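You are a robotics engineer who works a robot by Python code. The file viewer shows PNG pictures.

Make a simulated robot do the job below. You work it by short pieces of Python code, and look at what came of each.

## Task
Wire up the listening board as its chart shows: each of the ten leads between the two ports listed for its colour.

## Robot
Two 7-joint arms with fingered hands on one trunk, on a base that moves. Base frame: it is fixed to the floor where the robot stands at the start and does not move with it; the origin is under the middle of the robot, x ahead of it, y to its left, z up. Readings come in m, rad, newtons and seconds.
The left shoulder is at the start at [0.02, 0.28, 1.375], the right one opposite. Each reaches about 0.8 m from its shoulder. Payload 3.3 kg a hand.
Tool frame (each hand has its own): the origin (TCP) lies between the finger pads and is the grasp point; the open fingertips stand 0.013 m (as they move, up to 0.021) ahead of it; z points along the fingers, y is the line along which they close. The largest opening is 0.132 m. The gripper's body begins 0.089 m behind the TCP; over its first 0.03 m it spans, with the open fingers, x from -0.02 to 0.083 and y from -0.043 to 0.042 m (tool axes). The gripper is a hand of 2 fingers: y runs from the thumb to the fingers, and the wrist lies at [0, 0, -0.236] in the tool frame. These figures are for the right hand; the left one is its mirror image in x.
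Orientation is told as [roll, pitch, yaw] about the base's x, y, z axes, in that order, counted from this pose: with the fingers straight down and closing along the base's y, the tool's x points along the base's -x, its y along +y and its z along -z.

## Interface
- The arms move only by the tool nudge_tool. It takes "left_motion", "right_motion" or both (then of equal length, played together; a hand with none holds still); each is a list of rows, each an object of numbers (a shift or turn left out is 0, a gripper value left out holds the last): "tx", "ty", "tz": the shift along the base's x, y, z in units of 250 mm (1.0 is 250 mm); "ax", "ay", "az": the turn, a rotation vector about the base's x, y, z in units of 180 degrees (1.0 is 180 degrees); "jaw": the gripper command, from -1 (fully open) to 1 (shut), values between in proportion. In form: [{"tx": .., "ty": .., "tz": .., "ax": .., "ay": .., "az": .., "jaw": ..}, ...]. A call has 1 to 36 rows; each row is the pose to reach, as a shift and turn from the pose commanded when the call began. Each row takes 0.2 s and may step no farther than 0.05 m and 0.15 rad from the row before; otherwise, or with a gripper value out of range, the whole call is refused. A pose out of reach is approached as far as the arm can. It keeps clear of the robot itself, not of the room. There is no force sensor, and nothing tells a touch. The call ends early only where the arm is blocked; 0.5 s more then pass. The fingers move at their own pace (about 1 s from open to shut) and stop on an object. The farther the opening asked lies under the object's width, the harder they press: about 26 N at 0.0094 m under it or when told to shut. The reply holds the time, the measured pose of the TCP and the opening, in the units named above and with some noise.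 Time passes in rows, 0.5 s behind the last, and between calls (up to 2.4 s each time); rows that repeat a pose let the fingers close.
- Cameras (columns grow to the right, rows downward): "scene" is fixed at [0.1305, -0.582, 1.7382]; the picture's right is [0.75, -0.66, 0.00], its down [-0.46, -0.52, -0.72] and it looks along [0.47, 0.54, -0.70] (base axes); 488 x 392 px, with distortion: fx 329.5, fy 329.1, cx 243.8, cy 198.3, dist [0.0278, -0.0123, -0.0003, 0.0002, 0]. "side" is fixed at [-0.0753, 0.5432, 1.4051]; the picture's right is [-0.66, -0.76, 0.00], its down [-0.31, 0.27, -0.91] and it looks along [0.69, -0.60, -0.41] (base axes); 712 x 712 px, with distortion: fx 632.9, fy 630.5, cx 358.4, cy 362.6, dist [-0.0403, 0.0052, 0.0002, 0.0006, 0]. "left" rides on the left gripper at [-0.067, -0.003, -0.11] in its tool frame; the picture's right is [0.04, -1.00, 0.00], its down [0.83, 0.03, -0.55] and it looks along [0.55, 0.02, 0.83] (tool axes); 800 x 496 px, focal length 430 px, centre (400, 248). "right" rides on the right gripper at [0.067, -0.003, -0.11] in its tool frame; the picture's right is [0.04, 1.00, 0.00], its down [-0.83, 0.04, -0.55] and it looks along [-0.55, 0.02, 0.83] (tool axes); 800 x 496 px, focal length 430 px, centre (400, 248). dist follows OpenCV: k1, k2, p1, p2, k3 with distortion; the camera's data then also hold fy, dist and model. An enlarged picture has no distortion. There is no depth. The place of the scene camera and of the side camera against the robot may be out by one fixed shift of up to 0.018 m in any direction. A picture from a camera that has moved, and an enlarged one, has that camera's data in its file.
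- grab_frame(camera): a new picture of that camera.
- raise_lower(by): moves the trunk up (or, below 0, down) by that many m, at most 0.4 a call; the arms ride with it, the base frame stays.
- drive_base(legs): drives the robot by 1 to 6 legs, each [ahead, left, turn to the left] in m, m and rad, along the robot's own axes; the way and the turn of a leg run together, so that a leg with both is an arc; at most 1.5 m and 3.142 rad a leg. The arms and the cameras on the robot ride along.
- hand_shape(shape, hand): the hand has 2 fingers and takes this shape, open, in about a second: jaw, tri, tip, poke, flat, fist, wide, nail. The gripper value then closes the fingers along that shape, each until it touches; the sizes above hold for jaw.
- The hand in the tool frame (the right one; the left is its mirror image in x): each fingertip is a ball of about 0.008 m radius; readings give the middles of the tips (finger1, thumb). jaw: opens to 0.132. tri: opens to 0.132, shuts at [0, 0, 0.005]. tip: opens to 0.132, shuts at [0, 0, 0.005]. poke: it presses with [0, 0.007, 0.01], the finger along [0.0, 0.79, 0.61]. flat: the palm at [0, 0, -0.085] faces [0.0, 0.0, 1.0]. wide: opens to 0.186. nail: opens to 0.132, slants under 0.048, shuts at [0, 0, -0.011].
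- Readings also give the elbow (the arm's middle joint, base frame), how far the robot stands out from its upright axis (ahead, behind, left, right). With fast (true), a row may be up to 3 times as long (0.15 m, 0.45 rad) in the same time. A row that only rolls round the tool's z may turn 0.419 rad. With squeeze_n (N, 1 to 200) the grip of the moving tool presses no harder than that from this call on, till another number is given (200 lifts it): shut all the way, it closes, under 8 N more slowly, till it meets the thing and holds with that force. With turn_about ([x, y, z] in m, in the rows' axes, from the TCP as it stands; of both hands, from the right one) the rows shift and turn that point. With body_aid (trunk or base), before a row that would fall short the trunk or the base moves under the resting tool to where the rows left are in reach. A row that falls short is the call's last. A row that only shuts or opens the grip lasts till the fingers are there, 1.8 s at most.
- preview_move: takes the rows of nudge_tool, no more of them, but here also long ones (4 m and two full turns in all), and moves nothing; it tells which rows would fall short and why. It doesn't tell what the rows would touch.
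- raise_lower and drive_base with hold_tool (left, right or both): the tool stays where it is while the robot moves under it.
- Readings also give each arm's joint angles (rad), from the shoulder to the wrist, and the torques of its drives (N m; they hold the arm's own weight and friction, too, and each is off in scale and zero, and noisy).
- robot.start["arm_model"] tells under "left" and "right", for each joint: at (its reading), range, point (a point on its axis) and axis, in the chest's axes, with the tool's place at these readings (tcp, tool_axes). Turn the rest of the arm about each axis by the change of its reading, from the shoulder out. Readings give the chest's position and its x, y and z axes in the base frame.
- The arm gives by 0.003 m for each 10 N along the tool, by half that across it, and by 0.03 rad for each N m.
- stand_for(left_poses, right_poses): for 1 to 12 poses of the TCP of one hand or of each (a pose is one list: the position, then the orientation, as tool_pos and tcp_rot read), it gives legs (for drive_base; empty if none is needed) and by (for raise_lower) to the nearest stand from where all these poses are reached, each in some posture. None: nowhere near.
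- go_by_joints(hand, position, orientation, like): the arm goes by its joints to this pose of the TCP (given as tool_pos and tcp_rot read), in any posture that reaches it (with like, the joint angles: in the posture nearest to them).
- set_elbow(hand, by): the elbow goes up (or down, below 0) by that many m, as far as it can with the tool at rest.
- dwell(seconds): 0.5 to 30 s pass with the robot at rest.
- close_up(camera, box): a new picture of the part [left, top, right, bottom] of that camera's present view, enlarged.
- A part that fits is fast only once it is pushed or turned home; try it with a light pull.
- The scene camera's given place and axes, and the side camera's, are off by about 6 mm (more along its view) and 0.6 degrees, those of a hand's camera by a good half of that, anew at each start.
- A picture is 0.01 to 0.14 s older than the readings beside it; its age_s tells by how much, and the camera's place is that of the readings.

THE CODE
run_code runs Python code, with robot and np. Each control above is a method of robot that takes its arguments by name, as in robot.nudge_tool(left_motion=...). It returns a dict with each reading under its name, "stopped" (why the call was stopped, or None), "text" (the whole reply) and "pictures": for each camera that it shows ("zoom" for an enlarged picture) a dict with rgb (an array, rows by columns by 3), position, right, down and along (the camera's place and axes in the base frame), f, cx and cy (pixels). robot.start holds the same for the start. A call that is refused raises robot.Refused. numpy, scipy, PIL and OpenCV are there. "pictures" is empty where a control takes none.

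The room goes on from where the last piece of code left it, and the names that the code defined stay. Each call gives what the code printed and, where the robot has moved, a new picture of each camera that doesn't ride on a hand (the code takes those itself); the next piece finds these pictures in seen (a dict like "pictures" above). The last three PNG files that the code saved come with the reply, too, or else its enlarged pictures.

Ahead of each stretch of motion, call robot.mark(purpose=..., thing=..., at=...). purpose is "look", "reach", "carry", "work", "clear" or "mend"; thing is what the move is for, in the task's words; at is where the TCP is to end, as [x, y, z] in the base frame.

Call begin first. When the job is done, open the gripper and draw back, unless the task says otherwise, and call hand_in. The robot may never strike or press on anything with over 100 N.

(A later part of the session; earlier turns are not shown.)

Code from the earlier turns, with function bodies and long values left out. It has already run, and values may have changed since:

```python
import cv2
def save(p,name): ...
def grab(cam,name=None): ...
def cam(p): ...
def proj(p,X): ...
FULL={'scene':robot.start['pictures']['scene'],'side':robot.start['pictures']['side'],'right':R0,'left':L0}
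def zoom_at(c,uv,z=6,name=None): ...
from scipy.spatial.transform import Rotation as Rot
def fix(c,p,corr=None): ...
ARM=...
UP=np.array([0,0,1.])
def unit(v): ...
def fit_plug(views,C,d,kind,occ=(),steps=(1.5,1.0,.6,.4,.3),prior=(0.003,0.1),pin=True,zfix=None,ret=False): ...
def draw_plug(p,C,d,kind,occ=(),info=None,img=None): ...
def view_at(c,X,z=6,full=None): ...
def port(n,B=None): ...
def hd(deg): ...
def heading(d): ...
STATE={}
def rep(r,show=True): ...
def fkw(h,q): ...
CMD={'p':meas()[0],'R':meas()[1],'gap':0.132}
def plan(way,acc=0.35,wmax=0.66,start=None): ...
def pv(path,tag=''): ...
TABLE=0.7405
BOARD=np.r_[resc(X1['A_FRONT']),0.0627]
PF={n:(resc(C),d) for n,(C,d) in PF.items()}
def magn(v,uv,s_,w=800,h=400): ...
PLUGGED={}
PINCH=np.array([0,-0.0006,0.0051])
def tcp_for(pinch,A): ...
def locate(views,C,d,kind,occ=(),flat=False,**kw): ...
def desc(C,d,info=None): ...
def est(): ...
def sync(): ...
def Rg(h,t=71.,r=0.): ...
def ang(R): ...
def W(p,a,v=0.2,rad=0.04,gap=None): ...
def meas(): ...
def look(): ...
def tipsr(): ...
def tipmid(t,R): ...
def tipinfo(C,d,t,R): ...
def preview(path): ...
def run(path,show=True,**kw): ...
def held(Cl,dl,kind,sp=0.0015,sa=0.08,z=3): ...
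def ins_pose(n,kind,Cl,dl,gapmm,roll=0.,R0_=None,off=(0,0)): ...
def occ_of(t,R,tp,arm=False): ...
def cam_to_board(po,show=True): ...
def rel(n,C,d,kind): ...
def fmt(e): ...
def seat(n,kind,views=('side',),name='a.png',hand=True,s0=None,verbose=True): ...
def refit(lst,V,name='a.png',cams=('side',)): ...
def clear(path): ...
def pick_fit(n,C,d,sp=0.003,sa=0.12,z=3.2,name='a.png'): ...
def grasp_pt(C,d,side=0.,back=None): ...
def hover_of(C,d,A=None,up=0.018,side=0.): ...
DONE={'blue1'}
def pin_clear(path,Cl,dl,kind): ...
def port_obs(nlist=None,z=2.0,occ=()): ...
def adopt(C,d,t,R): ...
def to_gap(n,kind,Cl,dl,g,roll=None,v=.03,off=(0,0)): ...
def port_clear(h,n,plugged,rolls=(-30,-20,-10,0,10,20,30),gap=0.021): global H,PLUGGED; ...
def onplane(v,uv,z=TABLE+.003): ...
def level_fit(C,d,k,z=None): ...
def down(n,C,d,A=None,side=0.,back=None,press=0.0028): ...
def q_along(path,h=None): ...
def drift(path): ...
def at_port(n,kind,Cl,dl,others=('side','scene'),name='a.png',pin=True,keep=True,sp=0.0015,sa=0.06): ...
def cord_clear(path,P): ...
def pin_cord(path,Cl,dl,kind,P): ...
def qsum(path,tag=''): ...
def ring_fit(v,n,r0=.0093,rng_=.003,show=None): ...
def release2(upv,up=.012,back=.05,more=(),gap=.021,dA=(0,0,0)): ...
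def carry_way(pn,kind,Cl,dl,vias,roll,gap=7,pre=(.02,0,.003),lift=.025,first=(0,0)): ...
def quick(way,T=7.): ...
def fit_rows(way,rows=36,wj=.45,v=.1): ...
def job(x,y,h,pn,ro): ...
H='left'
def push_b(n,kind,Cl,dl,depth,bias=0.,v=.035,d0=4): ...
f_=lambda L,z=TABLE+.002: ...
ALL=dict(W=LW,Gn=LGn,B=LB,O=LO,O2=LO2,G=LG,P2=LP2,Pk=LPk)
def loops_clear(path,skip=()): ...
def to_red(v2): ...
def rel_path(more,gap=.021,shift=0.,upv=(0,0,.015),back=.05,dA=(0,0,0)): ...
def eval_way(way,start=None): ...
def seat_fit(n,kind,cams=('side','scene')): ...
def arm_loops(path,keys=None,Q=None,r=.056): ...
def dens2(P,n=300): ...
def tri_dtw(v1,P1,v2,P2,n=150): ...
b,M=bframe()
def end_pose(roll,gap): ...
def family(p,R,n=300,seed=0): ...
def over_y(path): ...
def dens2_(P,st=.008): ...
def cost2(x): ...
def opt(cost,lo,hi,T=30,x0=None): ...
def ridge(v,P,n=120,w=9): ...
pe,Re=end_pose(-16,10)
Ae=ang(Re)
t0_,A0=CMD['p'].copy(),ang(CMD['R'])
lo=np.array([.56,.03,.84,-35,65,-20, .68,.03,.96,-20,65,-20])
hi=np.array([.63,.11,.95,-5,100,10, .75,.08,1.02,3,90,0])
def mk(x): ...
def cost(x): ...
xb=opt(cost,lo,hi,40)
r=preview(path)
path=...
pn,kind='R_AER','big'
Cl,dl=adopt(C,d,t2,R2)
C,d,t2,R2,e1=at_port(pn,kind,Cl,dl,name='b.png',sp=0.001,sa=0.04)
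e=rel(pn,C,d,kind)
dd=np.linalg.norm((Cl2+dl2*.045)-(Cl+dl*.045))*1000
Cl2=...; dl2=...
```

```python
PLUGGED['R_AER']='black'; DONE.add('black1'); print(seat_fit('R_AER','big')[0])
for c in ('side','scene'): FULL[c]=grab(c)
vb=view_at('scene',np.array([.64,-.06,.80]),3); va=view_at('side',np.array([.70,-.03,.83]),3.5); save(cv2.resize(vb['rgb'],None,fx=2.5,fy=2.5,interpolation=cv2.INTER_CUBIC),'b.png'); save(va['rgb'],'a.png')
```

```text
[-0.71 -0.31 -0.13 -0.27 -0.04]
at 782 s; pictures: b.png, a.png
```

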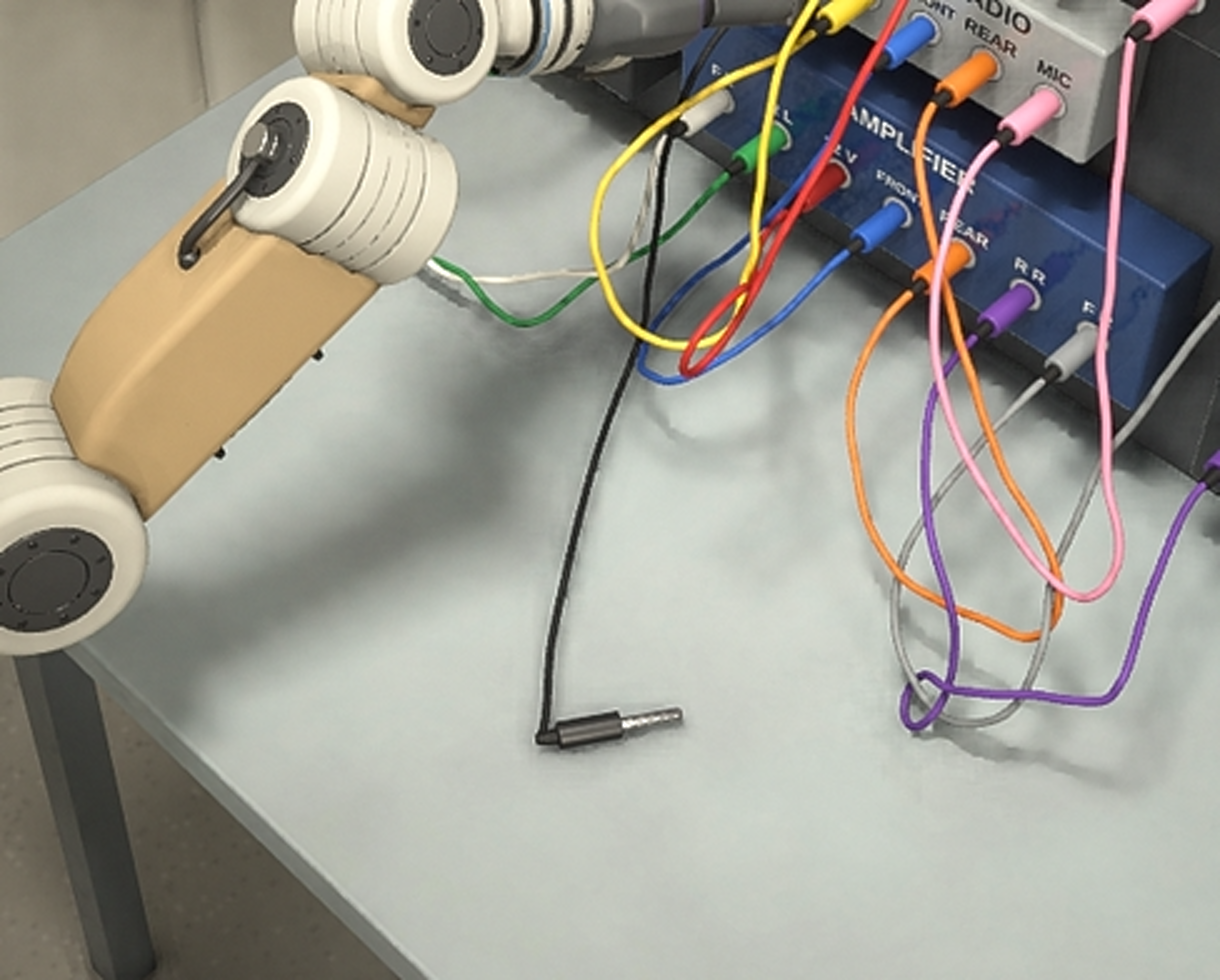

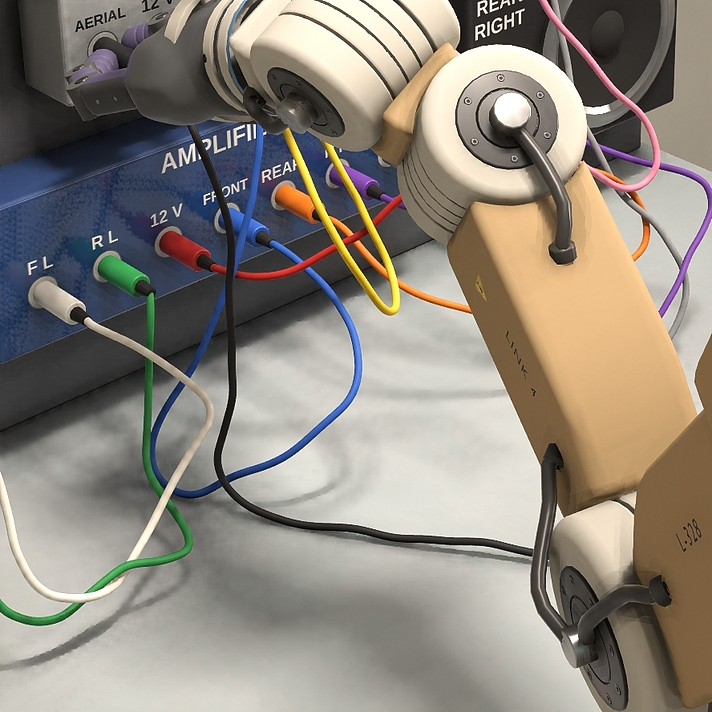

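```python
refit([('black2',(589/2.5,730/2.5),(681/2.5,715/2.5))],vb,cams=('scene',),name='a.png')
C,d=PF['black2']; CK=np.array([onplane(vb,np.array(q)/2.5,TABLE+z) for q,z in (((543,738),.0064),((547,690),.004),((553,635),.002),((568,560),.002),((590,480),.002),((612,410),.004))]); L_=np.cross(UP,d); print((np.c_[(CK-C)@d,(CK-C)@L_]*1000).round(1))
A0=ang(CMD['R']); t,R=est(); lag=(CMD['p']-t)@M[0]; pr=CMD['p']-max(0,lag-0.0007)*M[0]; print(lag)
lo=np.array([.66,.03,.96,-30,68,-18, .54,-.08,.83,-60,65,-15, -46]); hi=np.array([.72,.08,1.02,-5,90,5, .60,.03,.93,-25,90,15, -30])
def mk(x):
    A=[x[12],72,0]; ph,_=hover_of(C,d,A)
    return [W(pr-.018*M[0]+[0,0,.002],A0,rad=.008),W(pr-.05*M[0]+[0,.003,.012],A0+[-3,3,0],rad=.02),W(x[0:3],x[3:6],rad=.06),W(x[6:9],x[9:12],rad=.06),W(ph+[0,0,.025]-.006*hd(A[0]),A,rad=.03),W(ph,A)]
def cost(x):
    way=mk(x); path=plan([dict(w,v=.15) for w in way],acc=5); Q=q_along(path); lo_,hi_=ARM[H]['rng'].T
    e=max(np.linalg.norm(fkw(H,q)[0]-y[0]) for q,y in zip(Q[1::2],path[::2])); m=np.minimum(Q-lo_,hi_-Q)[3:].min(); tr=np.linalg.norm(np.diff(Q,axis=0)*[1,1,1,1,.7,.8,.3],axis=1).sum()
    path=[(y[0],y[1],.021) for y in path]; cw=min(cord_clear(path[4::2],ALL[k])[0] for k in ('Y','R')); s6=np.abs(Q[:,5]).max()
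    c=tr+e*500+max(0,.15-m)*10+max(0,15-cw)*.1+max(0,s6-1.35)*8+abs(x[12]-heading(d))*.02
    return c,(round(tr,2),round(e*1000,1),round(m,2),round(s6,2),cw,len(path),Q[-1].round(2),fkw(H,Q[-1])[2][3].round(2))
xb=opt(cost,lo,hi,30)
```

```text
black2 C [ 0.566 -0.127  0.746] head -29.4 pitch -0.1 inl [88]/[134] med [0.076] off face 0.284
[[-22.    0.3]
 [-14.2  27.1]
 [ -4.4  58.2]
 [ 12.4 100.2]
 [ 34.4 146.8]
 [ 55.7 188. ]]
0.005107942632544283
276
1.68 (np.float64(1.65), np.float64(0.0), np.float64(0.22), np.float64(1.1), 15.3, 17, array([-0.29,  0.06, -0.41,  2.04,  0.26, -0.42,  1.46]), array([0.15, 0.16, 0.84])) [  0.69   0.03   0.99  -5.    90.     4.74   0.6   -0.08   0.85 -25.    78.38   7.15 -30.  ]
1.69 (np.float64(1.66), np.float64(0.0), np.float64(0.22), np.float64(1.1), 17.1, 17, array([-0.3 ,  0.06, -0.4 ,  2.04,  0.26, -0.42,  1.46]), array([0.15, 0.16, 0.84])) [  0.7    0.03   1.    -5.    90.     5.     0.6   -0.08   0.86 -25.    80.95   7.15 -30.  ]
at 782 s; pictures: a.png
```

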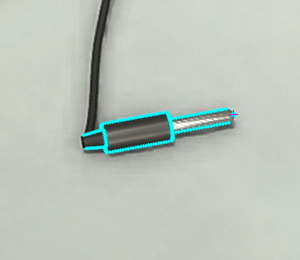

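```python
way=mk(xb); way[2]['gap']=.0215
for w,v_ in zip(way,(.05,.09,.14,.14,.12,.07)): w['v']=v_
path=[(pr,CMD['R'],0.0),(pr,CMD['R'],.0185),(pr,CMD['R'],.0185)]+plan(way,start=dict(p=pr,R=CMD['R'],gap=.0185))
qsum(path); print(clear(path[1:]),loops_clear(path),arm_loops(path))
if pv(path):
    robot.mark(purpose='clear',thing='black plug in the radio aerial port',at=[float(v) for v in way[1]['p']])
    n1=9; run(path[:n1])
    robot.mark(purpose='reach',thing='black lead, second plug',at=[float(v) for v in tcp_for(grasp_pt(C,d,0),[xb[12],72,0])]); run(path[n1:])
    for c in ('side','scene'): FULL[c]=grab(c)
    C,d,info=pick_fit('black2',C,d,sp=.006,sa=.1,z=2.2); save(FULL[H]['rgb'],'b.png')
```

```text
24 err 0.4 min [-0.31 -0.1  -0.41  1.74  0.26 -1.1   1.16] max [ 0.66  0.06  0.13  2.3   0.62 -0.42  1.46] end [-0.3   0.06 -0.4   2.04  0.26 -0.42  1.46]
{'board': (7.0, 'F0', 0), 'table': (18.3, 'T0', 22), 'plugs': (2.3, 'T0', 'R_AER', 0)} {'R': (20.9, 'T0', 14), 'Y': (0.3, 'T1', 1)} {}
 24 every row is in reach
t 785.4 rows 9 at [0.734 0.026 0.987] [-2.5 80.  -6.6] err [-0.7 -0.4  2.2] gap 0.0195 q [ 0.35 -0.04 -0.12  2.17  0.74 -0.96  1.13]
t 788.8 rows 15 at [ 0.551 -0.118  0.768] [-29.5  72.    0.2] err [-1.3  0.6  0.4] gap 0.0227 q [-0.28  0.13 -0.5   2.06  0.37 -0.42  1.47]
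black2 C [ 0.567 -0.127  0.746] head -29.8 pitch 0.7 inl [95]/[99] med [0.03]
at 789 s; pictures: scene, side, a.png, b.png
```

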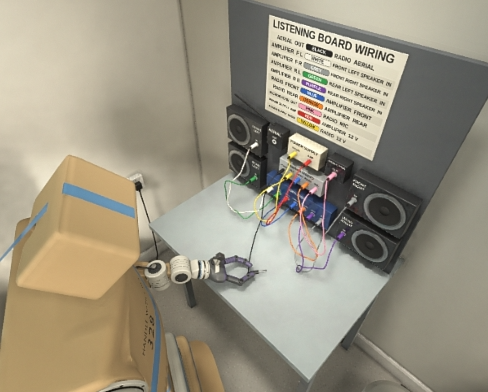

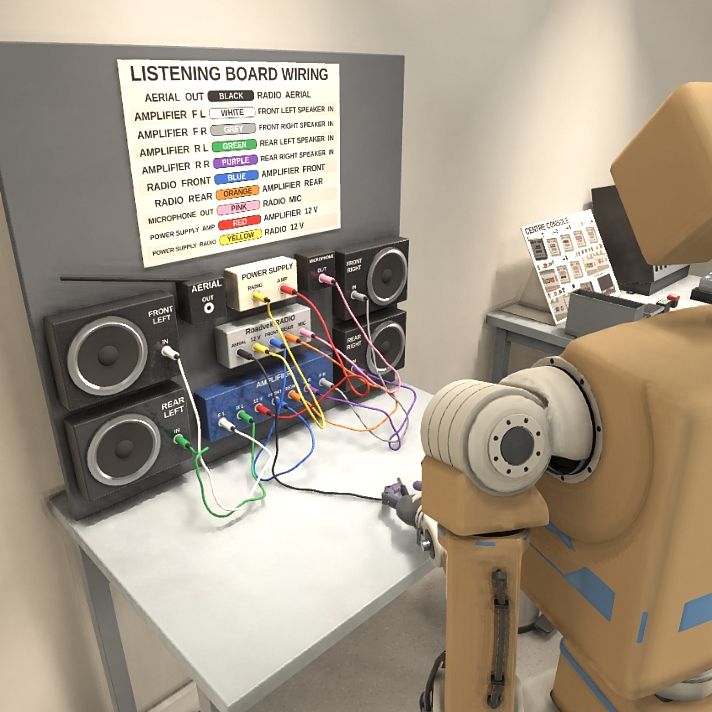

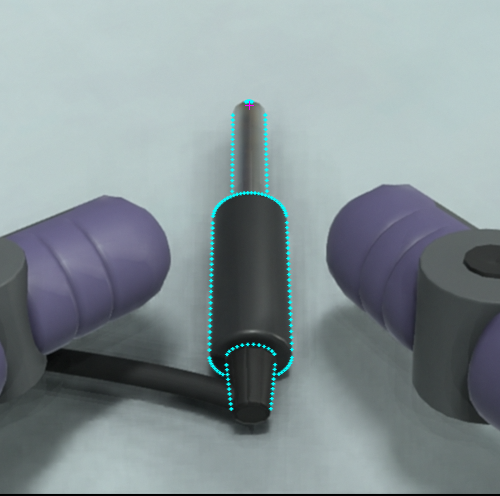

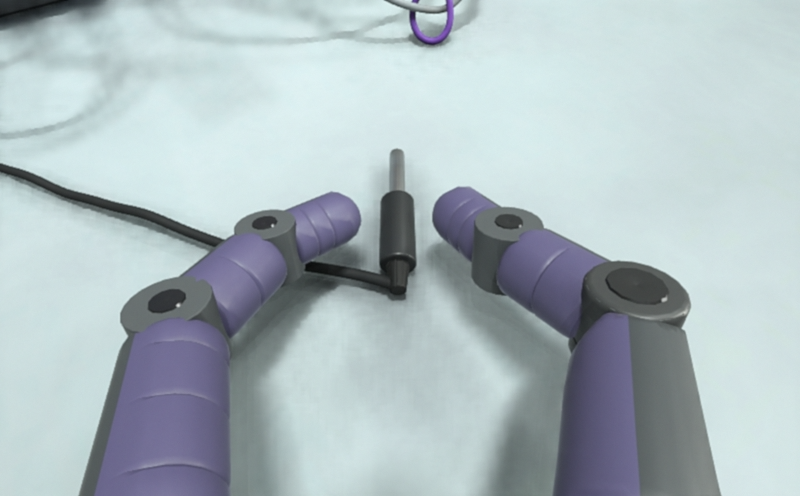

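```python
C1,d1,pa=down('black2',C,d,A=[heading(d),71,0],back=.0012,press=.0033); save(FULL[H]['rgb'],'a.png'); p,t,R=look(); print([((t+R@np.array(x)-[0,0,TABLE])*1000).round(1) for x in tipsr()])
```

```text
t 789.9 rows 4 at [ 0.562 -0.124  0.75 ] [-29.6  71.4  -0.2] err [ 0.2 -0.1  4. ] gap 0.0228 q [-0.24  0.12 -0.48  1.96  0.34 -0.38  1.52]
down C [ 0.567 -0.127  0.746] head -29.7 pitch -0.0 inl [107]/[113] med [0.028]
tip along -1.5 radial 19.1 up 2.0; tip along -2.2 radial 18.6 up 3.1; 
pad above axis 2.5 pad above table by pose 8.8 9.4
[array([ 575. , -109.9,    8.3]), array([ 555.8, -142. ,    9.4])]
at 790 s; pictures: scene, side, b.png, a.png
```

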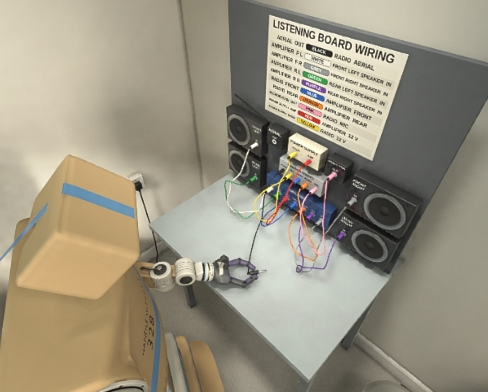

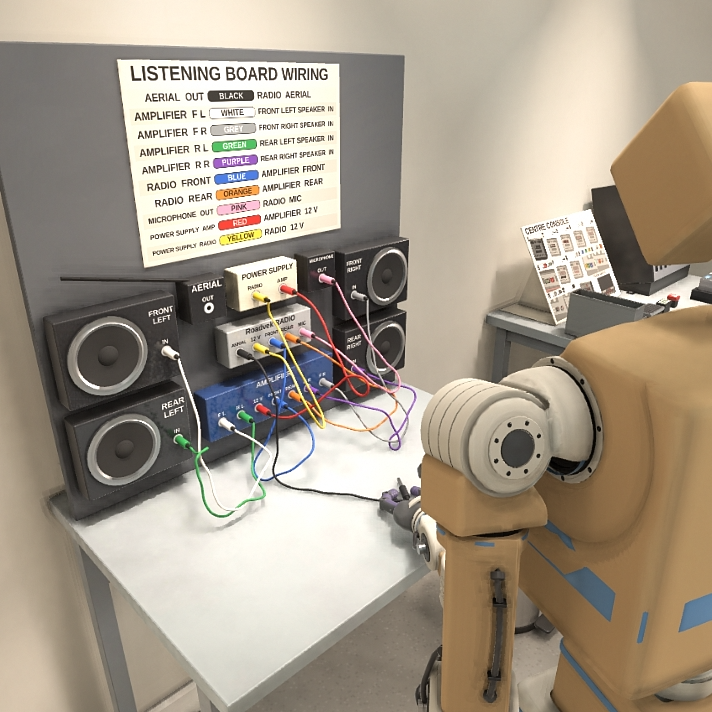

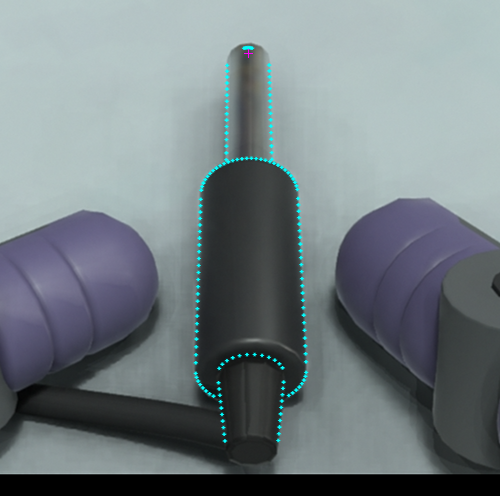

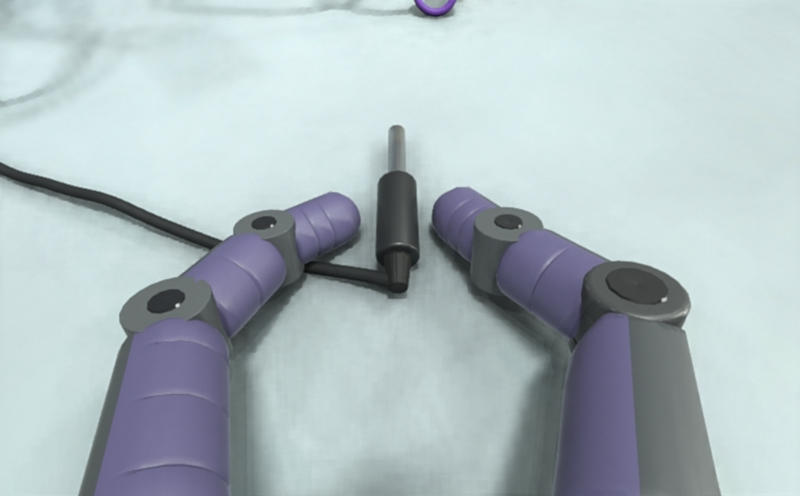

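```python
def end_pose(roll,gap,pn='AER'):
    R0=Rot.from_rotvec(np.radians(roll)*M[0]).as_matrix()@Rg(np.degrees(BOARD[3]),71,0); return ins_pose(pn,'big',Cl,dl,gap,R0_=R0)
Cl=np.array([.001,-.001,.006])
for tl in (69,65):
    dl=np.array([-np.cos(np.radians(tl)),0,np.sin(np.radians(tl))])
    for ro in (0,-15):
        F=family(*end_pose(ro,10),n=120); print(tl,ro,len(F))
        for q in F[(F[:,6]>.5)][::max(1,len(F)//7)]: print('   ',q.round(2),fkw(H,q)[2][3].round(2))
print(port_clear('left','AER',list(PLUGGED)))
```

```text
69 0 86
    [ 1.12  0.7  -0.95  1.9   1.44 -1.67  1.31] [0.48 0.22 1.02]
    [ 1.01  0.67 -0.78  1.94  1.18 -1.63  1.44] [0.47 0.22 1.  ]
    [ 0.79  0.55 -0.3   2.    0.21 -1.58  2.02] [0.45 0.2  0.95]
    [ 0.78  0.43 -0.05  2.   -0.44 -1.59  2.38] [0.44 0.18 0.94]
    [ 0.93  0.2   0.27  1.9  -1.44 -1.67  2.95] [0.46 0.11 0.96]
69 -15 80
    [ 0.92  0.48 -0.5   1.93  1.44 -1.57  1.15] [0.46 0.17 0.97]
    [ 0.89  0.47 -0.46  1.95  1.33 -1.56  1.22] [0.46 0.17 0.96]
    [ 0.71  0.34 -0.04  2.03  0.18 -1.52  1.99] [0.43 0.16 0.92]
    [ 0.73  0.27  0.14  2.02 -0.37 -1.52  2.34] [0.43 0.14 0.92]
    [ 0.88  0.16  0.4   1.95 -1.33 -1.56  2.97] [0.45 0.11 0.95]
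65 0 71
    [ 1.17  0.69 -0.95  1.86  1.44 -1.78  1.28] [0.48 0.21 1.03]
    [ 1.06  0.65 -0.77  1.89  1.18 -1.73  1.41] [0.48 0.21 1.01]
    [ 0.85  0.51 -0.33  1.96  0.38 -1.66  1.83] [0.46 0.19 0.96]
    [ 0.82  0.41 -0.11  1.97 -0.11 -1.66  2.09] [0.45 0.17 0.95]
    [ 0.91  0.18  0.26  1.91 -1.08 -1.71  2.61] [0.46 0.11 0.96]
65 -15 77
    [ 0.98  0.53 -0.55  1.89  1.44 -1.69  1.19] [0.47 0.18 0.99]
    [ 0.91  0.47 -0.41  1.93  1.18 -1.65  1.33] [0.46 0.17 0.97]
    [ 0.77  0.28  0.02  2.    0.17 -1.6   1.9 ] [0.44 0.14 0.93]
    [ 0.79  0.18  0.21  1.99 -0.34 -1.6   2.19] [0.44 0.11 0.93]
    [ 1.   -0.01  0.61  1.89 -1.43 -1.69  2.8 ] [0.46 0.06 0.97]
[(-30, (46.3, 'F1')), (-20, (51.8, 'F1')), (-10, (49.5, 'T1')), (0, (43.8, 'T1')), (10, (39.9, 'T1')), (20, (38.3, 'T1')), (30, (39.4, 'T1'))]
at 790 s; pictures: none, as the robot has not moved
```

```python
A=ang(CMD['R']); G=CMD['p']+CMD['R']@PINCH+.0008*d1+[0,0,-.0004]; A[1]=68; A[2]=.5; pn_=tcp_for(G,A); R_=Rg(*A)
run([((CMD['p']+pn_)/2,Rg(A[0],69.5,.25),CMD['gap']),(pn_,R_,CMD['gap'])])
C1,d1,info,t,R,v,occ=level_fit(C1,d1,'big'); tipinfo(C1,d1,t,R); print([((t+R@np.array(x)-[0,0,TABLE])*1000).round(1) for x in tipsr()],(tipmid(t,R)-C1)[2]*1000)
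run([(pn_+[0,0,.0003],R_,0.0),(pn_+[0,0,.0008],R_,0.0),(pn_+[0,0,.0012],R_,0.0)],squeeze_n=26)
p,t,R=look(); occ=occ_of(t,R,tipsr()); v=view_at(H,C1+.01*d1,2.3)
C2,d2,info=locate([v],C1,d1,'big',occ,sp=.003,sa=.08,flat=True); C2,d2,info=fit_plug([v],C2,d2,'big',occ,steps=(.5,.4,.3,.3),prior=(0.002,0.015)); print('held',desc(C2,d2,info)); tipinfo(C2,d2,t,R)
save(draw_plug(v,C2,d2,'big',occ),'b.png'); Cl,dl=(C2-t)@R,d2@R; print(Cl,dl,STATE[H+'_fingertips'])
```

```text
t 790.7 rows 2 at [ 0.562 -0.124  0.75 ] [-30.1  68.4   0.2] err [-0.2 -0.2  4.2] gap 0.019 q [-0.22  0.12 -0.48  1.99  0.34 -0.48  1.5 ]
tip along 0.2 radial 19.7 up 1.7; tip along -0.8 radial 17.1 up 2.4; 
[array([ 576.5, -110.7,    8.3]), array([ 557.6, -142. ,    9. ])] 2.061829444904406
t 791.8 rows 3 at [ 0.561 -0.124  0.75 ] [-30.   68.4   0.2] err [-0.9 -0.3  2.3] gap 0.0063 q [-0.22  0.11 -0.48  1.99  0.34 -0.49  1.49]
held C [ 0.565 -0.129  0.745] head -27.2 pitch 0.9 inl [73]/[82] med [0.022]
tip along 0.9 radial 12.3 up 3.2; tip along 0.7 radial 11.2 up 2.6; 
[ 0.003 -0.001  0.005] [-0.382  0.051  0.923] [[-0.0004, 0.0108, 0.0045], [-0.0002, -0.0119, 0.0056]]
at 792 s; pictures: scene, side, b.png
```

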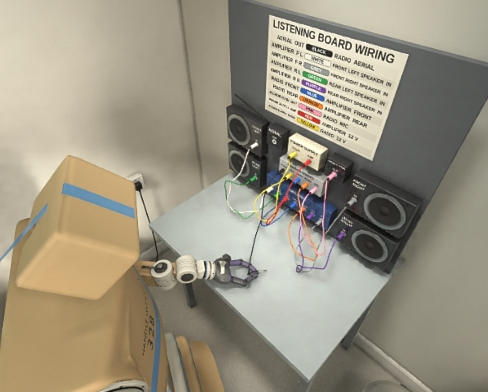

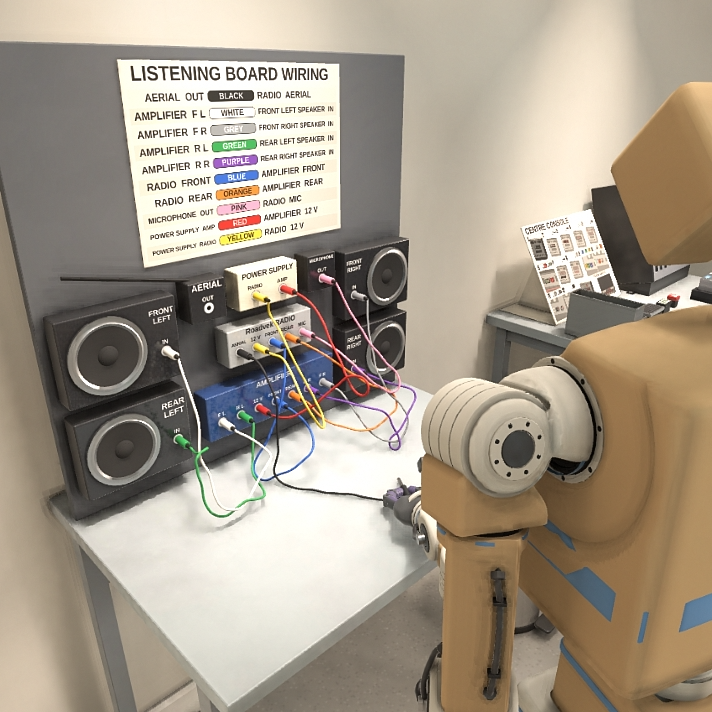

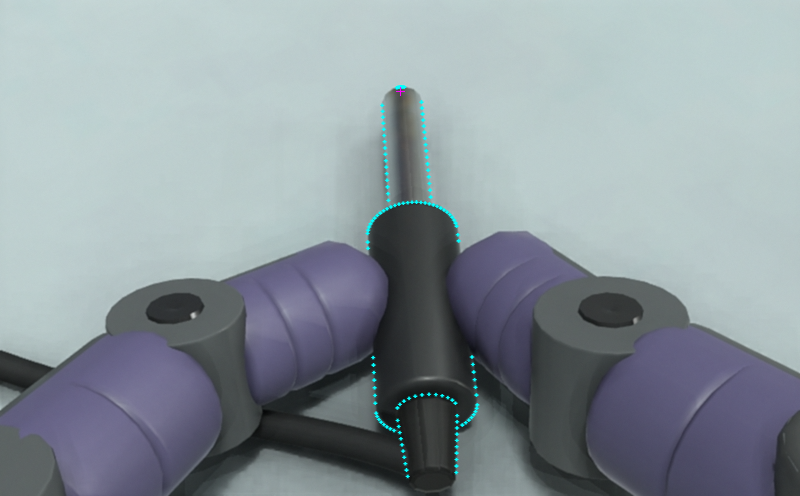

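```python
Cl=np.array([.002,-.001,.005]); dl=unit(np.array([-.40,.03,.915])); t0_,A0=CMD['p'].copy(),ang(CMD['R'])
lo=np.array([.53,-.14,.86,-55,65,-25, .60,-.02,1.0,-35,68,-30, -28]); hi=np.array([.59,.0,1.02,-15,105,20, .72,.12,1.10,0,105,10, -5])
def mk(x):
    pe,Re=end_pose(x[12],10); Ae=ang(Re)
    return [W(t0_+[0,0,.008],A0,rad=.003),W(t0_+[0,0,.028],A0,rad=.02),W(x[0:3],x[3:6],rad=.06),W(x[6:9],x[9:12],rad=.05),W(pe-.018*M[0]+[0,0,.002],Ae+[-1,2,0],rad=.015),W(pe,Ae)]
def cost(x):
    dd,m,e,T,path=quick(mk(x),T=7.); Q=q_along(path[::2]); path=[(y[0],y[1],.013) for y in path]; cy=min(min(cord_clear(path[::3],ALL[k])[0],pin_cord(path[::2],Cl,dl,'big',ALL[k])[0]) for k in ('Y','R')); s6=np.abs(Q[:,5]).max()
    c=T*.4+e*500+max(0,.25-m)*10+abs(dd[0]+.12)*25+max(0,dd[1]-.15)*5+max(0,15-cy)*.1+max(0,s6-1.55)*8+max(0,Q[:,3].max()-2.38)*10
    return c,(dd,round(m,2),round(e*1000,1),round(T,1),cy,round(s6,2),Q[-1].round(2))
xb=opt(cost,lo,hi,50)
```

```text
122
4.74 ((-0.117, 0.29), np.float64(0.22), np.float64(0.4), np.float64(8.7), 38.1, np.float64(1.51), array([ 0.84, -0.06,  0.58,  2.  , -0.67, -1.51,  2.28])) [  0.58  -0.13   1.02 -55.   101.66   9.74   0.72   0.01   1.06 -17.48 105.   -16.99 -28.  ]
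4.91 ((-0.085, 0.271), np.float64(0.24), np.float64(0.3), np.float64(7.9), 24.4, np.float64(1.52), array([ 0.77, -0.06,  0.5 ,  2.1 , -0.52, -1.52,  2.15])) [  0.59  -0.12   1.   -55.   105.    -2.15   0.71   0.01   1.04 -14.67  98.4  -30.   -24.54]
at 792 s; pictures: none, as the robot has not moved
```

```python
import copy
S0=copy.deepcopy(STATE['chest position']); C0_=dict(CMD); xa=xb.copy(); mk0,cost0=mk,cost
dz=.17
try:
    STATE['chest position']=list(np.array(S0)+[0,0,dz]); CMD['p']=C0_['p']+[0,0,dz]; t0b=CMD['p'].copy()
    def mk(x):
        pe,Re=end_pose(x[12],10); Ae=ang(Re)
        return [W(x[0:3],x[3:6],rad=.06),W(x[6:9],x[9:12],rad=.05),W(pe-.018*M[0]+[0,0,.002],Ae+[-1,2,0],rad=.015),W(pe,Ae)]
    lo2=lo.copy(); hi2=hi.copy(); lo2[2]=.96; hi2[2]=1.08; hi2[8]=1.12; lo2[12]=-20; hi2[12]=5
    xc=opt(cost,lo2,hi2,40); mk1=mk
finally:
    STATE['chest position']=S0; CMD.update(C0_)
```

```text
262
2.3 ((-0.119, 0.179), np.float64(0.3), np.float64(0.1), np.float64(5.2), 55.9, np.float64(1.04), array([ 0.38,  0.1 ,  0.04,  1.88,  0.44, -1.04,  1.46])) [  0.55  -0.14   0.97 -55.    73.95  -7.8    0.71   0.01   1.09  -6.17  75.9    8.68  -4.45]
2.35 ((-0.113, 0.174), np.float64(0.29), np.float64(0.1), np.float64(5.1), 55.4, np.float64(1.05), array([ 0.37,  0.14, -0.01,  1.88,  0.46, -1.05,  1.5 ])) [  0.55  -0.14   0.98 -55.    70.3   -7.12   0.72   0.01   1.1   -8.89  77.57  10.    -3.88]
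at 792 s; pictures: none, as the robot has not moved
```

```python
robot.mark(purpose='carry',thing='second black plug to the aerial out port',at=[float(v) for v in end_pose(-5,10)[0]])
run(plan([W(t0_+[0,0,.008],A0,v=.03,rad=.003),W(t0_+[0,0,.03],A0,v=.07)]))
pb_=meas()[0].copy(); r=rep(robot.raise_lower(by=.17),False); print(r['stopped'],r['clock'],STATE['chest position'],STATE['chest axes'],STATE['right_tool_pos']); pa_=meas()[0]; print(pa_-pb_)
t,R=sync(); CMD['gap']=0.0
Cl1,dl1,t,R,im=held(Cl,dl,'big'); print(Cl1,dl1,STATE[H+'_fingertips'],STATE[H+'_joint angles']); save(im,'b.png')
```

```text
t 793.0 rows 4 at [ 0.565 -0.124  0.779] [-30.   68.    0.5] err [ 2.5 -0.3  1.4] gap 0.0064 q [-0.22  0.1  -0.48  2.1   0.37 -0.6   1.43]
None 795.6 [0.0991, -0.1267, 1.2863] [[0.9417, -0.3364, -0.009], [0.3364, 0.9417, 0.0015], [0.008, -0.0044, 1.0]] [0.3047, -0.6116, 1.0195]
[-0.003  0.     0.167]
C [ 0.567 -0.128  0.941] head -29.7 pitch 0.6 inl [104]/[107] med [0.018] {0: 0.01, 1: -0.01, 2: -0.02, 3: 0.01, 4: 0.05, 5: 0.0}
tip along -0.3 radial 12.4 up 3.5; tip along 0.5 radial 11.6 up 3.8; 
[ 0.003 -0.001  0.006] [-0.385  0.007  0.923] [[0.0001, 0.0112, 0.0047], [-0.0007, -0.0117, 0.0054]] [-0.293, -0.058, -0.321, 2.079, 0.194, -0.595, 1.36]
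at 796 s; pictures: scene, side, b.png
```

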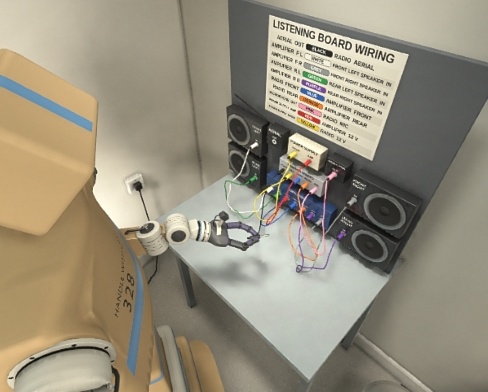

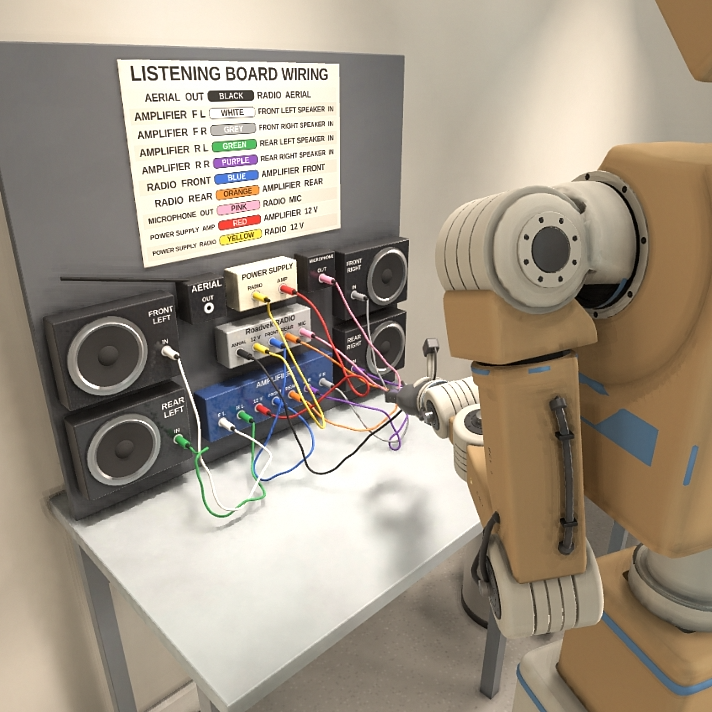

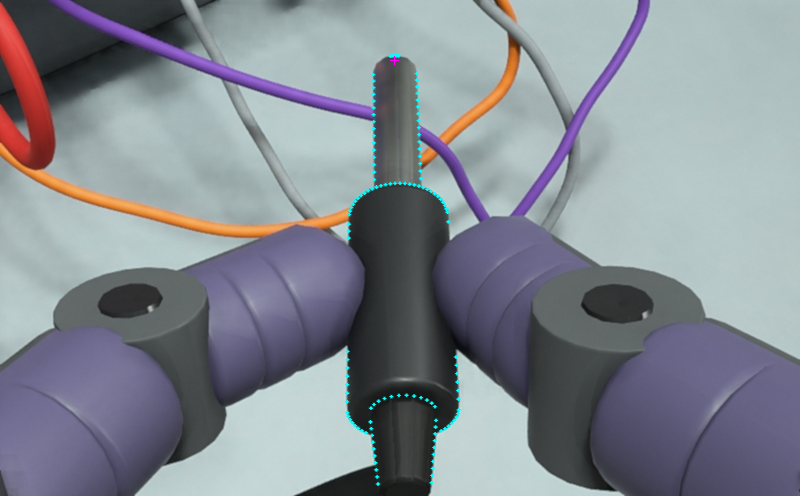

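```python
Cl=np.array([.002,-.001,.0055]); dl=unit(np.array([-.39,.005,.92])); mk=mk1
def cost(x):
    dd,m,e,T,path=quick(mk(x),T=7.); Q=q_along(path[::2]); path=[(y[0],y[1],.013) for y in path]; cy=min(min(cord_clear(path[::3],ALL[k])[0],pin_cord(path[::2],Cl,dl,'big',ALL[k])[0]) for k in ('Y','R')); s6=np.abs(Q[:,5]).max()
    c=T*.4+e*500+max(0,.25-m)*10+abs(dd[0]+.14)*25+max(0,dd[1]-.2)*5+max(0,20-cy)*.1+max(0,s6-1.4)*8+max(0,Q[:,3].max()-2.38)*10+abs(x[3]+30)*.01
    return c,(dd,round(m,2),round(e*1000,1),round(T,1),cy,round(s6,2),Q[-1].round(2))
lo2=np.array([.54,-.13,.96,-60,62,-25, .64,.035,1.03,-35,62,-30, -15]); hi2=np.array([.60,.0,1.08,-25,100,20, .72,.12,1.11,0,100,15, 5])
xc=opt(cost,lo2,hi2,45,x0=np.clip(xc,lo2,hi2)); path=fit_rows(mk(xc),rows=36,wj=.45,v=.1); qsum(path); print(drift(path),clear(path),loops_clear(path),pin_clear(path,Cl,dl,'big'))
```

```text
206
2.54 ((-0.141, 0.198), np.float64(0.33), np.float64(0.1), np.float64(5.5), 47.4, np.float64(0.98), array([ 0.3 ,  0.01,  0.09,  1.93,  0.43, -0.98,  1.42])) [  0.56  -0.13   0.97 -60.    67.8   -2.15   0.71   0.04   1.07  -5.79  75.9    3.75  -7.49]
2.68 ((-0.137, 0.191), np.float64(0.29), np.float64(0.1), np.float64(5.7), 56.9, np.float64(0.98), array([ 0.29, -0.04,  0.21,  1.94,  0.21, -0.98,  1.61])) [  0.55  -0.13   0.99 -60.    73.95  -2.15   0.7    0.04   1.08  -5.79  75.9    7.34 -15.  ]
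 30 err 0.3 min [-0.29 -0.06 -0.32  1.85 -0.59 -1.    1.32] max [ 0.37  0.45  0.09  2.19  0.45 -0.49  2.21] end [ 0.37  0.02  0.09  1.85  0.44 -1.    1.42]
(-0.158, 0.218, array([ 0.37,  0.02,  0.09,  1.85,  0.44, -1.  ,  1.42])) {'board': (46.5, 'T0', 29), 'table': (198.3, 'T0', 0), 'plugs': (65.7, 'T1', 'P_RADIO', 29)} {} (6.8, 29)
at 796 s; pictures: none, as the robot has not moved
```

```python
path=fit_rows(mk(xc),rows=36,wj=.40,v=.09); print(len(path),drift(path))
if pv(path):
    run(path)
    for c in ('side','scene'): FULL[c]=grab(c)
    C,d,t2,R2,e1=at_port('AER','big',Cl,dl,name='a.png',sp=.002,sa=.08); save(FULL[H]['rgb'],'b.png'); print(STATE[H+'_fingertips'])
```

```text
33 (-0.142, 0.197, array([ 0.37,  0.02,  0.09,  1.85,  0.44, -1.  ,  1.42]))
 33 every row is in reach
t 802.8 rows 33 at [0.78  0.072 1.068] [ 3.7 67.3 -7.8] err [ 0.7 -0.4  1.2] gap 0.0066 q [ 0.36 -0.01  0.11  1.87  0.46 -0.99  1.38]
ports ['AER'] cam shift [-0.2  0.5 -0.3  0.1  0.1  0.1] rms 0.0
hand only: gap 8.4 left 0.38 up 2.50 yaw -0.2 pitch 5.0 [57] [73]
joint:     gap 8.4 left 0.32 up 1.66 yaw -0.2 pitch 3.9 [63, 7, 11] [83, 12, 42] [0.067, 0.113, 0.301] | others [(77, [8.5, 1.4, 3.4]), (76, [8.5, 1.4, 3.4])]
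tip along -0.9 radial 12.7 up 3.2; tip along 0.4 radial 12.2 up 6.6; 
[[0.0001, 0.0112, 0.0047], [-0.0007, -0.0117, 0.0054]]
at 803 s; pictures: scene, side, a.png, b.png
```

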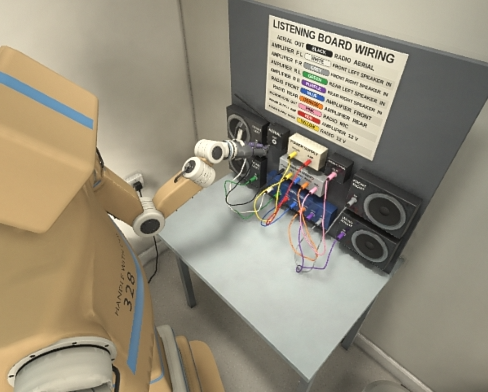

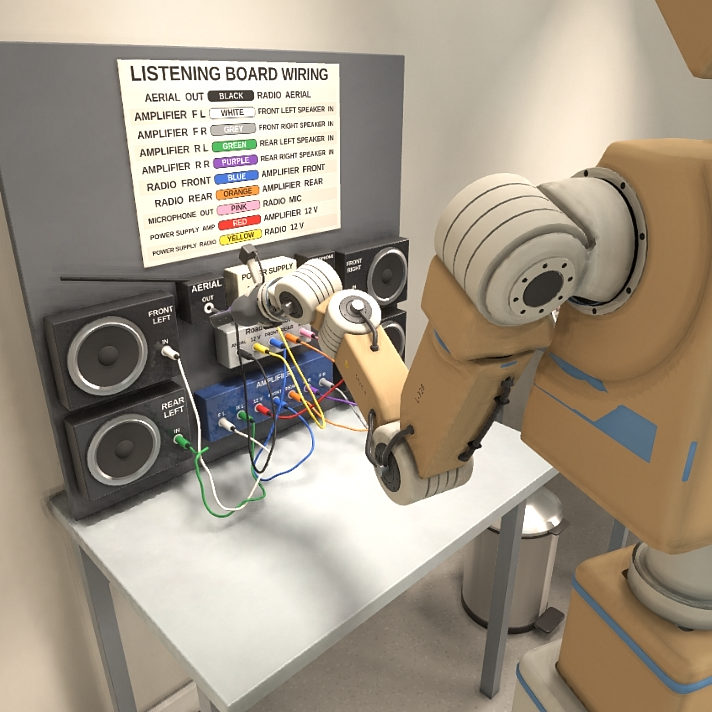

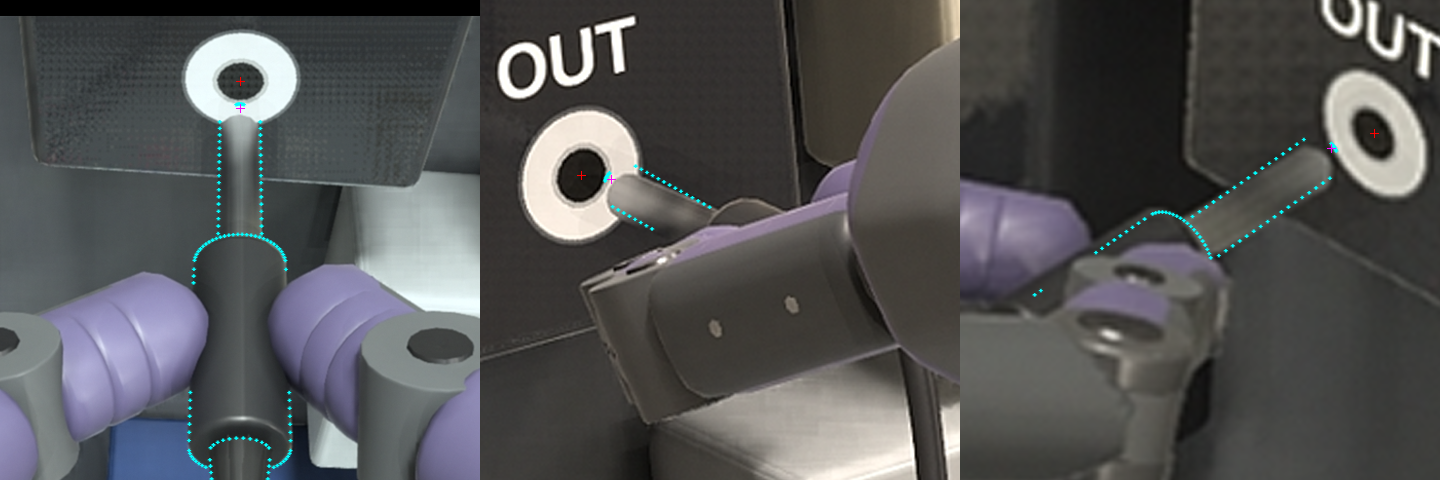

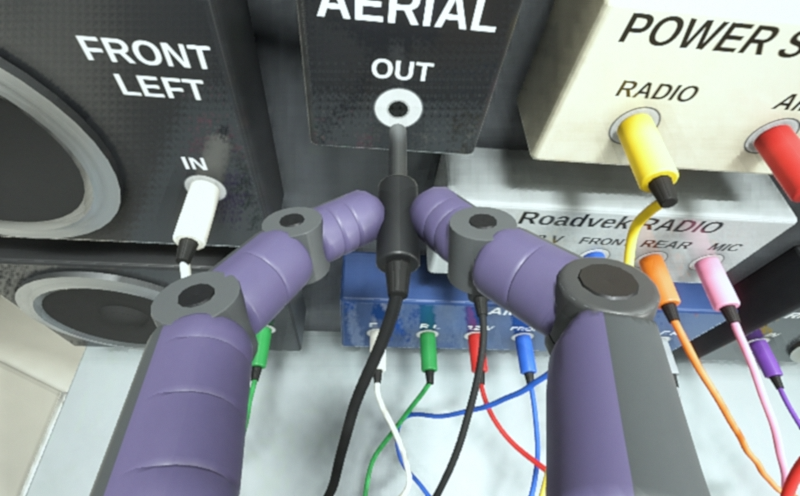

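```python
p,t,R=look(); occ=occ_of(t2,R2,tipsr(),True)
po=port_obs(occ=occ_of(t,R,tipsr())); 
if not len(po):
    raw=zoom_at(H,proj(fix(H,p),port('AER')),3); uv_,x_,s_=ring_fit(fix(H,raw),'AER'); po=[(cam(raw),'AER',uv_)]
mv,x=cam_to_board(po); vH=mv(view_at(H,C+.013*d,2.3)); vw=[vH]
for c in ('side','scene'):
    w=view_at(c,C+.012*d,6); _,x_,s_=ring_fit(w,'AER',rng_=.001); print(c,x_,s_)
    if s_>4 and 8.5<x_[2]<9.4 and np.hypot(*x_[:2])<.9: w=dict(w); w['position']=w['position']-(x_[0]*M[1]+x_[1]*M[2])/1000
    vw.append(w)
lat=unit(np.cross(UP,d)); cand=[]; u=unit(C-vH['position'])
for dp in (.03,.05,.07):
    for dz in (0,-.001,-.002):
        d0=Rot.from_rotvec(dp*lat).apply(d); C0=C+dz*u; C1,d1,inf=fit_plug(vw,C0,d0,'big',occ,steps=(.4,.3,.3,.25),prior=(0.002,0.05)); cand.append((sum(inf['inl']),C1,d1,inf)); print(dp,dz,inf['inl'],fmt(rel('AER',C1,d1,'big')))
cand.sort(key=lambda z:-z[0]); _,Cn,dn,info=cand[0]; tipinfo(Cn,dn,t2,R2); ims=[]
for w in vw:
    sc=w['f']/np.linalg.norm(Cn-w['position'])/1000; m=magn(w,proj(w,Cn+.016*dn),8.5/sc,520,560); ims.append(draw_plug(m,Cn,dn,'big',occ))
save(np.hstack(ims),'a.png')
```

```text
ports ['AER'] cam shift [-0.2  0.5 -0.3  0.1  0.1  0.1] rms 0.0
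side [0.12 0.01 8.94] 9.3
scene [-0.26  0.14  9.07] 7.1
0.03 0 [69, 15, 40] gap 9.6 left 0.20 up 0.36 yaw -0.6 pitch -0.3
0.03 -0.001 [79, 13, 41] gap 9.6 left 0.20 up 0.39 yaw -0.6 pitch -0.2
0.03 -0.002 [64, 14, 41] gap 10.0 left 0.18 up 0.28 yaw -0.6 pitch -0.4
0.05 0 [76, 12, 41] gap 9.6 left 0.20 up 0.39 yaw -0.6 pitch -0.2
0.05 -0.001 [79, 13, 39] gap 9.6 left 0.21 up 0.39 yaw -0.6 pitch -0.2
0.05 -0.002 [77, 13, 41] gap 9.6 left 0.20 up 0.38 yaw -0.6 pitch -0.2
0.07 0 [61, 7, 14] gap 9.4 left 0.30 up -2.09 yaw -0.5 pitch -2.9
0.07 -0.001 [77, 13, 38] gap 9.6 left 0.21 up 0.39 yaw -0.6 pitch -0.2
0.07 -0.002 [80, 12, 40] gap 9.6 left 0.20 up 0.39 yaw -0.6 pitch -0.2
tip along 0.0 radial 12.2 up 1.1; tip along 1.3 radial 11.4 up 4.6;
at 803 s; pictures: a.png
```

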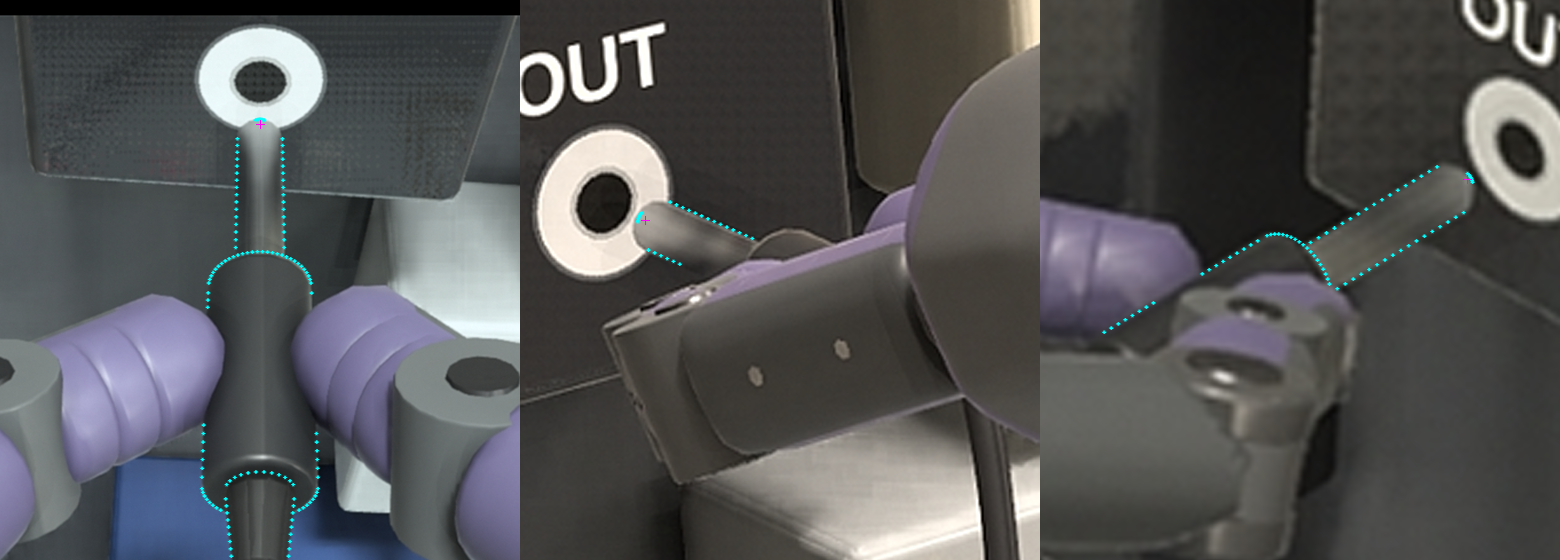

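```python
pn,kind='AER','big'
def tight(Cl,dl,name='b.png'):
    for c in ('side','scene'): FULL[c]=grab(c)
    p,t,R=look(); po=port_obs(occ=occ_of(t,R,tipsr()))
    if pn not in [m_ for _,m_,_ in po]:
        raw=zoom_at(H,proj(fix(H,p),port(pn)),3); uv_,x_,s_=ring_fit(fix(H,raw),pn); print('ring',x_,s_)
        if s_>3.5 and 8.5<x_[2]<9.4: po.append((cam(raw),pn,uv_))
    mv,x=cam_to_board(po) if len(po) else (lambda v:v,np.zeros(6)); Rx=Rot.from_rotvec(x[3:]).as_matrix(); c0=fix(H,p)['position']; t2=c0+x[:3]+Rx@(t-c0); R2=Rx@R
    C=t2+R2@Cl; d=R2@dl; print('expected',fmt(rel(pn,C,d,kind))); occ=occ_of(t2,R2,tipsr(),True); vw=[mv(view_at(H,C+.013*d,2.3))]
    for c in ('side','scene'):
        w=view_at(c,C+.012*d,6); _,x_,s_=ring_fit(w,pn,rng_=.001)
        if s_>4 and 8.5<x_[2]<9.4 and np.hypot(*x_[:2])<.9: w=dict(w); w['position']=w['position']-(x_[0]*M[1]+x_[1]*M[2])/1000
        vw.append(w)
    cand=[]; lat=unit(np.cross(UP,d))
    for dp,dz in ((0,0),(.012,0),(-.012,0),(0,-.0004)):
        C1,d1,inf=fit_plug(vw,C+[0,0,dz],Rot.from_rotvec(dp*lat).apply(d),kind,occ,steps=(.4,.3,.3,.25),prior=(0.001,0.03)); cand.append((sum(inf['inl']),C1,d1,inf))
    cand.sort(key=lambda z:-z[0]); _,C,d,info=cand[0]; print(info['inl'],info['n'],fmt(rel(pn,C,d,kind))); tipinfo(C,d,t2,R2); ims=[]
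    for w in vw:
        sc=w['f']/np.linalg.norm(C-w['position'])/1000; m=magn(w,proj(w,C+.02*d),8.5/sc,500,520); ims.append(draw_plug(m,C,d,kind,occ))
    save(np.hstack(ims),name); return C,d,t2,R2
Cl,dl=adopt(Cn,dn,t2,R2); to_gap(pn,kind,Cl,dl,2.5)
C,d,t2,R2=tight(Cl,dl); e=rel(pn,C,d,kind)
Cl2,dl2=(C-t2)@R2,d@R2; dd=np.linalg.norm((Cl2+dl2*.045)-(Cl+dl*.045))*1000; print('tip changed in hand by',round(dd,2))
if np.hypot(e[1],e[2])>1.5 or max(abs(e[3:]))>2. or e[0]<0.5 or dd>1.2: print('NOT PUSHED')
else:
    Cf=C-0.3*(e[1]*M[1])/1000-0.15*(e[2]*M[2])/1000; Cl2,dl2=adopt(Cf,d,t2,R2)
    robot.mark(purpose='work',thing='push black plug into its port',at=[float(x) for x in ins_pose(pn,kind,Cl2,dl2,-30,R0_=R2)[0]])
    push_b(pn,kind,Cl2,dl2,30+6.3,bias=-.8,v=.035,d0=10); seat(pn,kind,views=('side','scene')); print(STATE[H+'_fingertips'])
```

```text
{'board': (38.6, 'T0', 1), 'table': (315.7, 'F0', 1), 'plugs': (61.4, 'T1', 'P_RADIO', 1)}
t 803.7 rows 2 at [0.787 0.073 1.068] [ 4.2 67.2 -7.6] err [0.5 0.2 0.8] gap 0.0066 q [ 0.38 -0.    0.1   1.83  0.48 -0.97  1.38]
ports ['AER'] cam shift [ 0.1  0.7  0.1  0.1 -0.   0.1] rms 0.0
expected gap 3.6 left -0.15 up -0.11 yaw -0.2 pitch -0.3
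[71, 8, 39] [84, 17, 61] gap 3.1 left -0.19 up -0.36 yaw -0.2 pitch 0.2
tip along -0.4 radial 12.4 up 1.8; tip along 0.8 radial 11.7 up 5.3; 
tip changed in hand by 0.55
{'board': (0.2, 'T0', 7), 'table': (315.5, 'F0', 7), 'plugs': (46.8, 'T1', 'P_RADIO', 7)}
t 805.7 rows 8 at [0.822 0.075 1.067] [ 4.1 67.  -7.7] err [-2.7 -0.5  0.1] gap 0.0072 q [ 0.49  0.    0.17  1.66  0.37 -0.92  1.43]
AER stands out by mm [None, -0.6]
[[0.0007, 0.0099, 0.005], [-0.0005, -0.0109, 0.0035]]
at 806 s; pictures: scene, side, b.png, a.png
```

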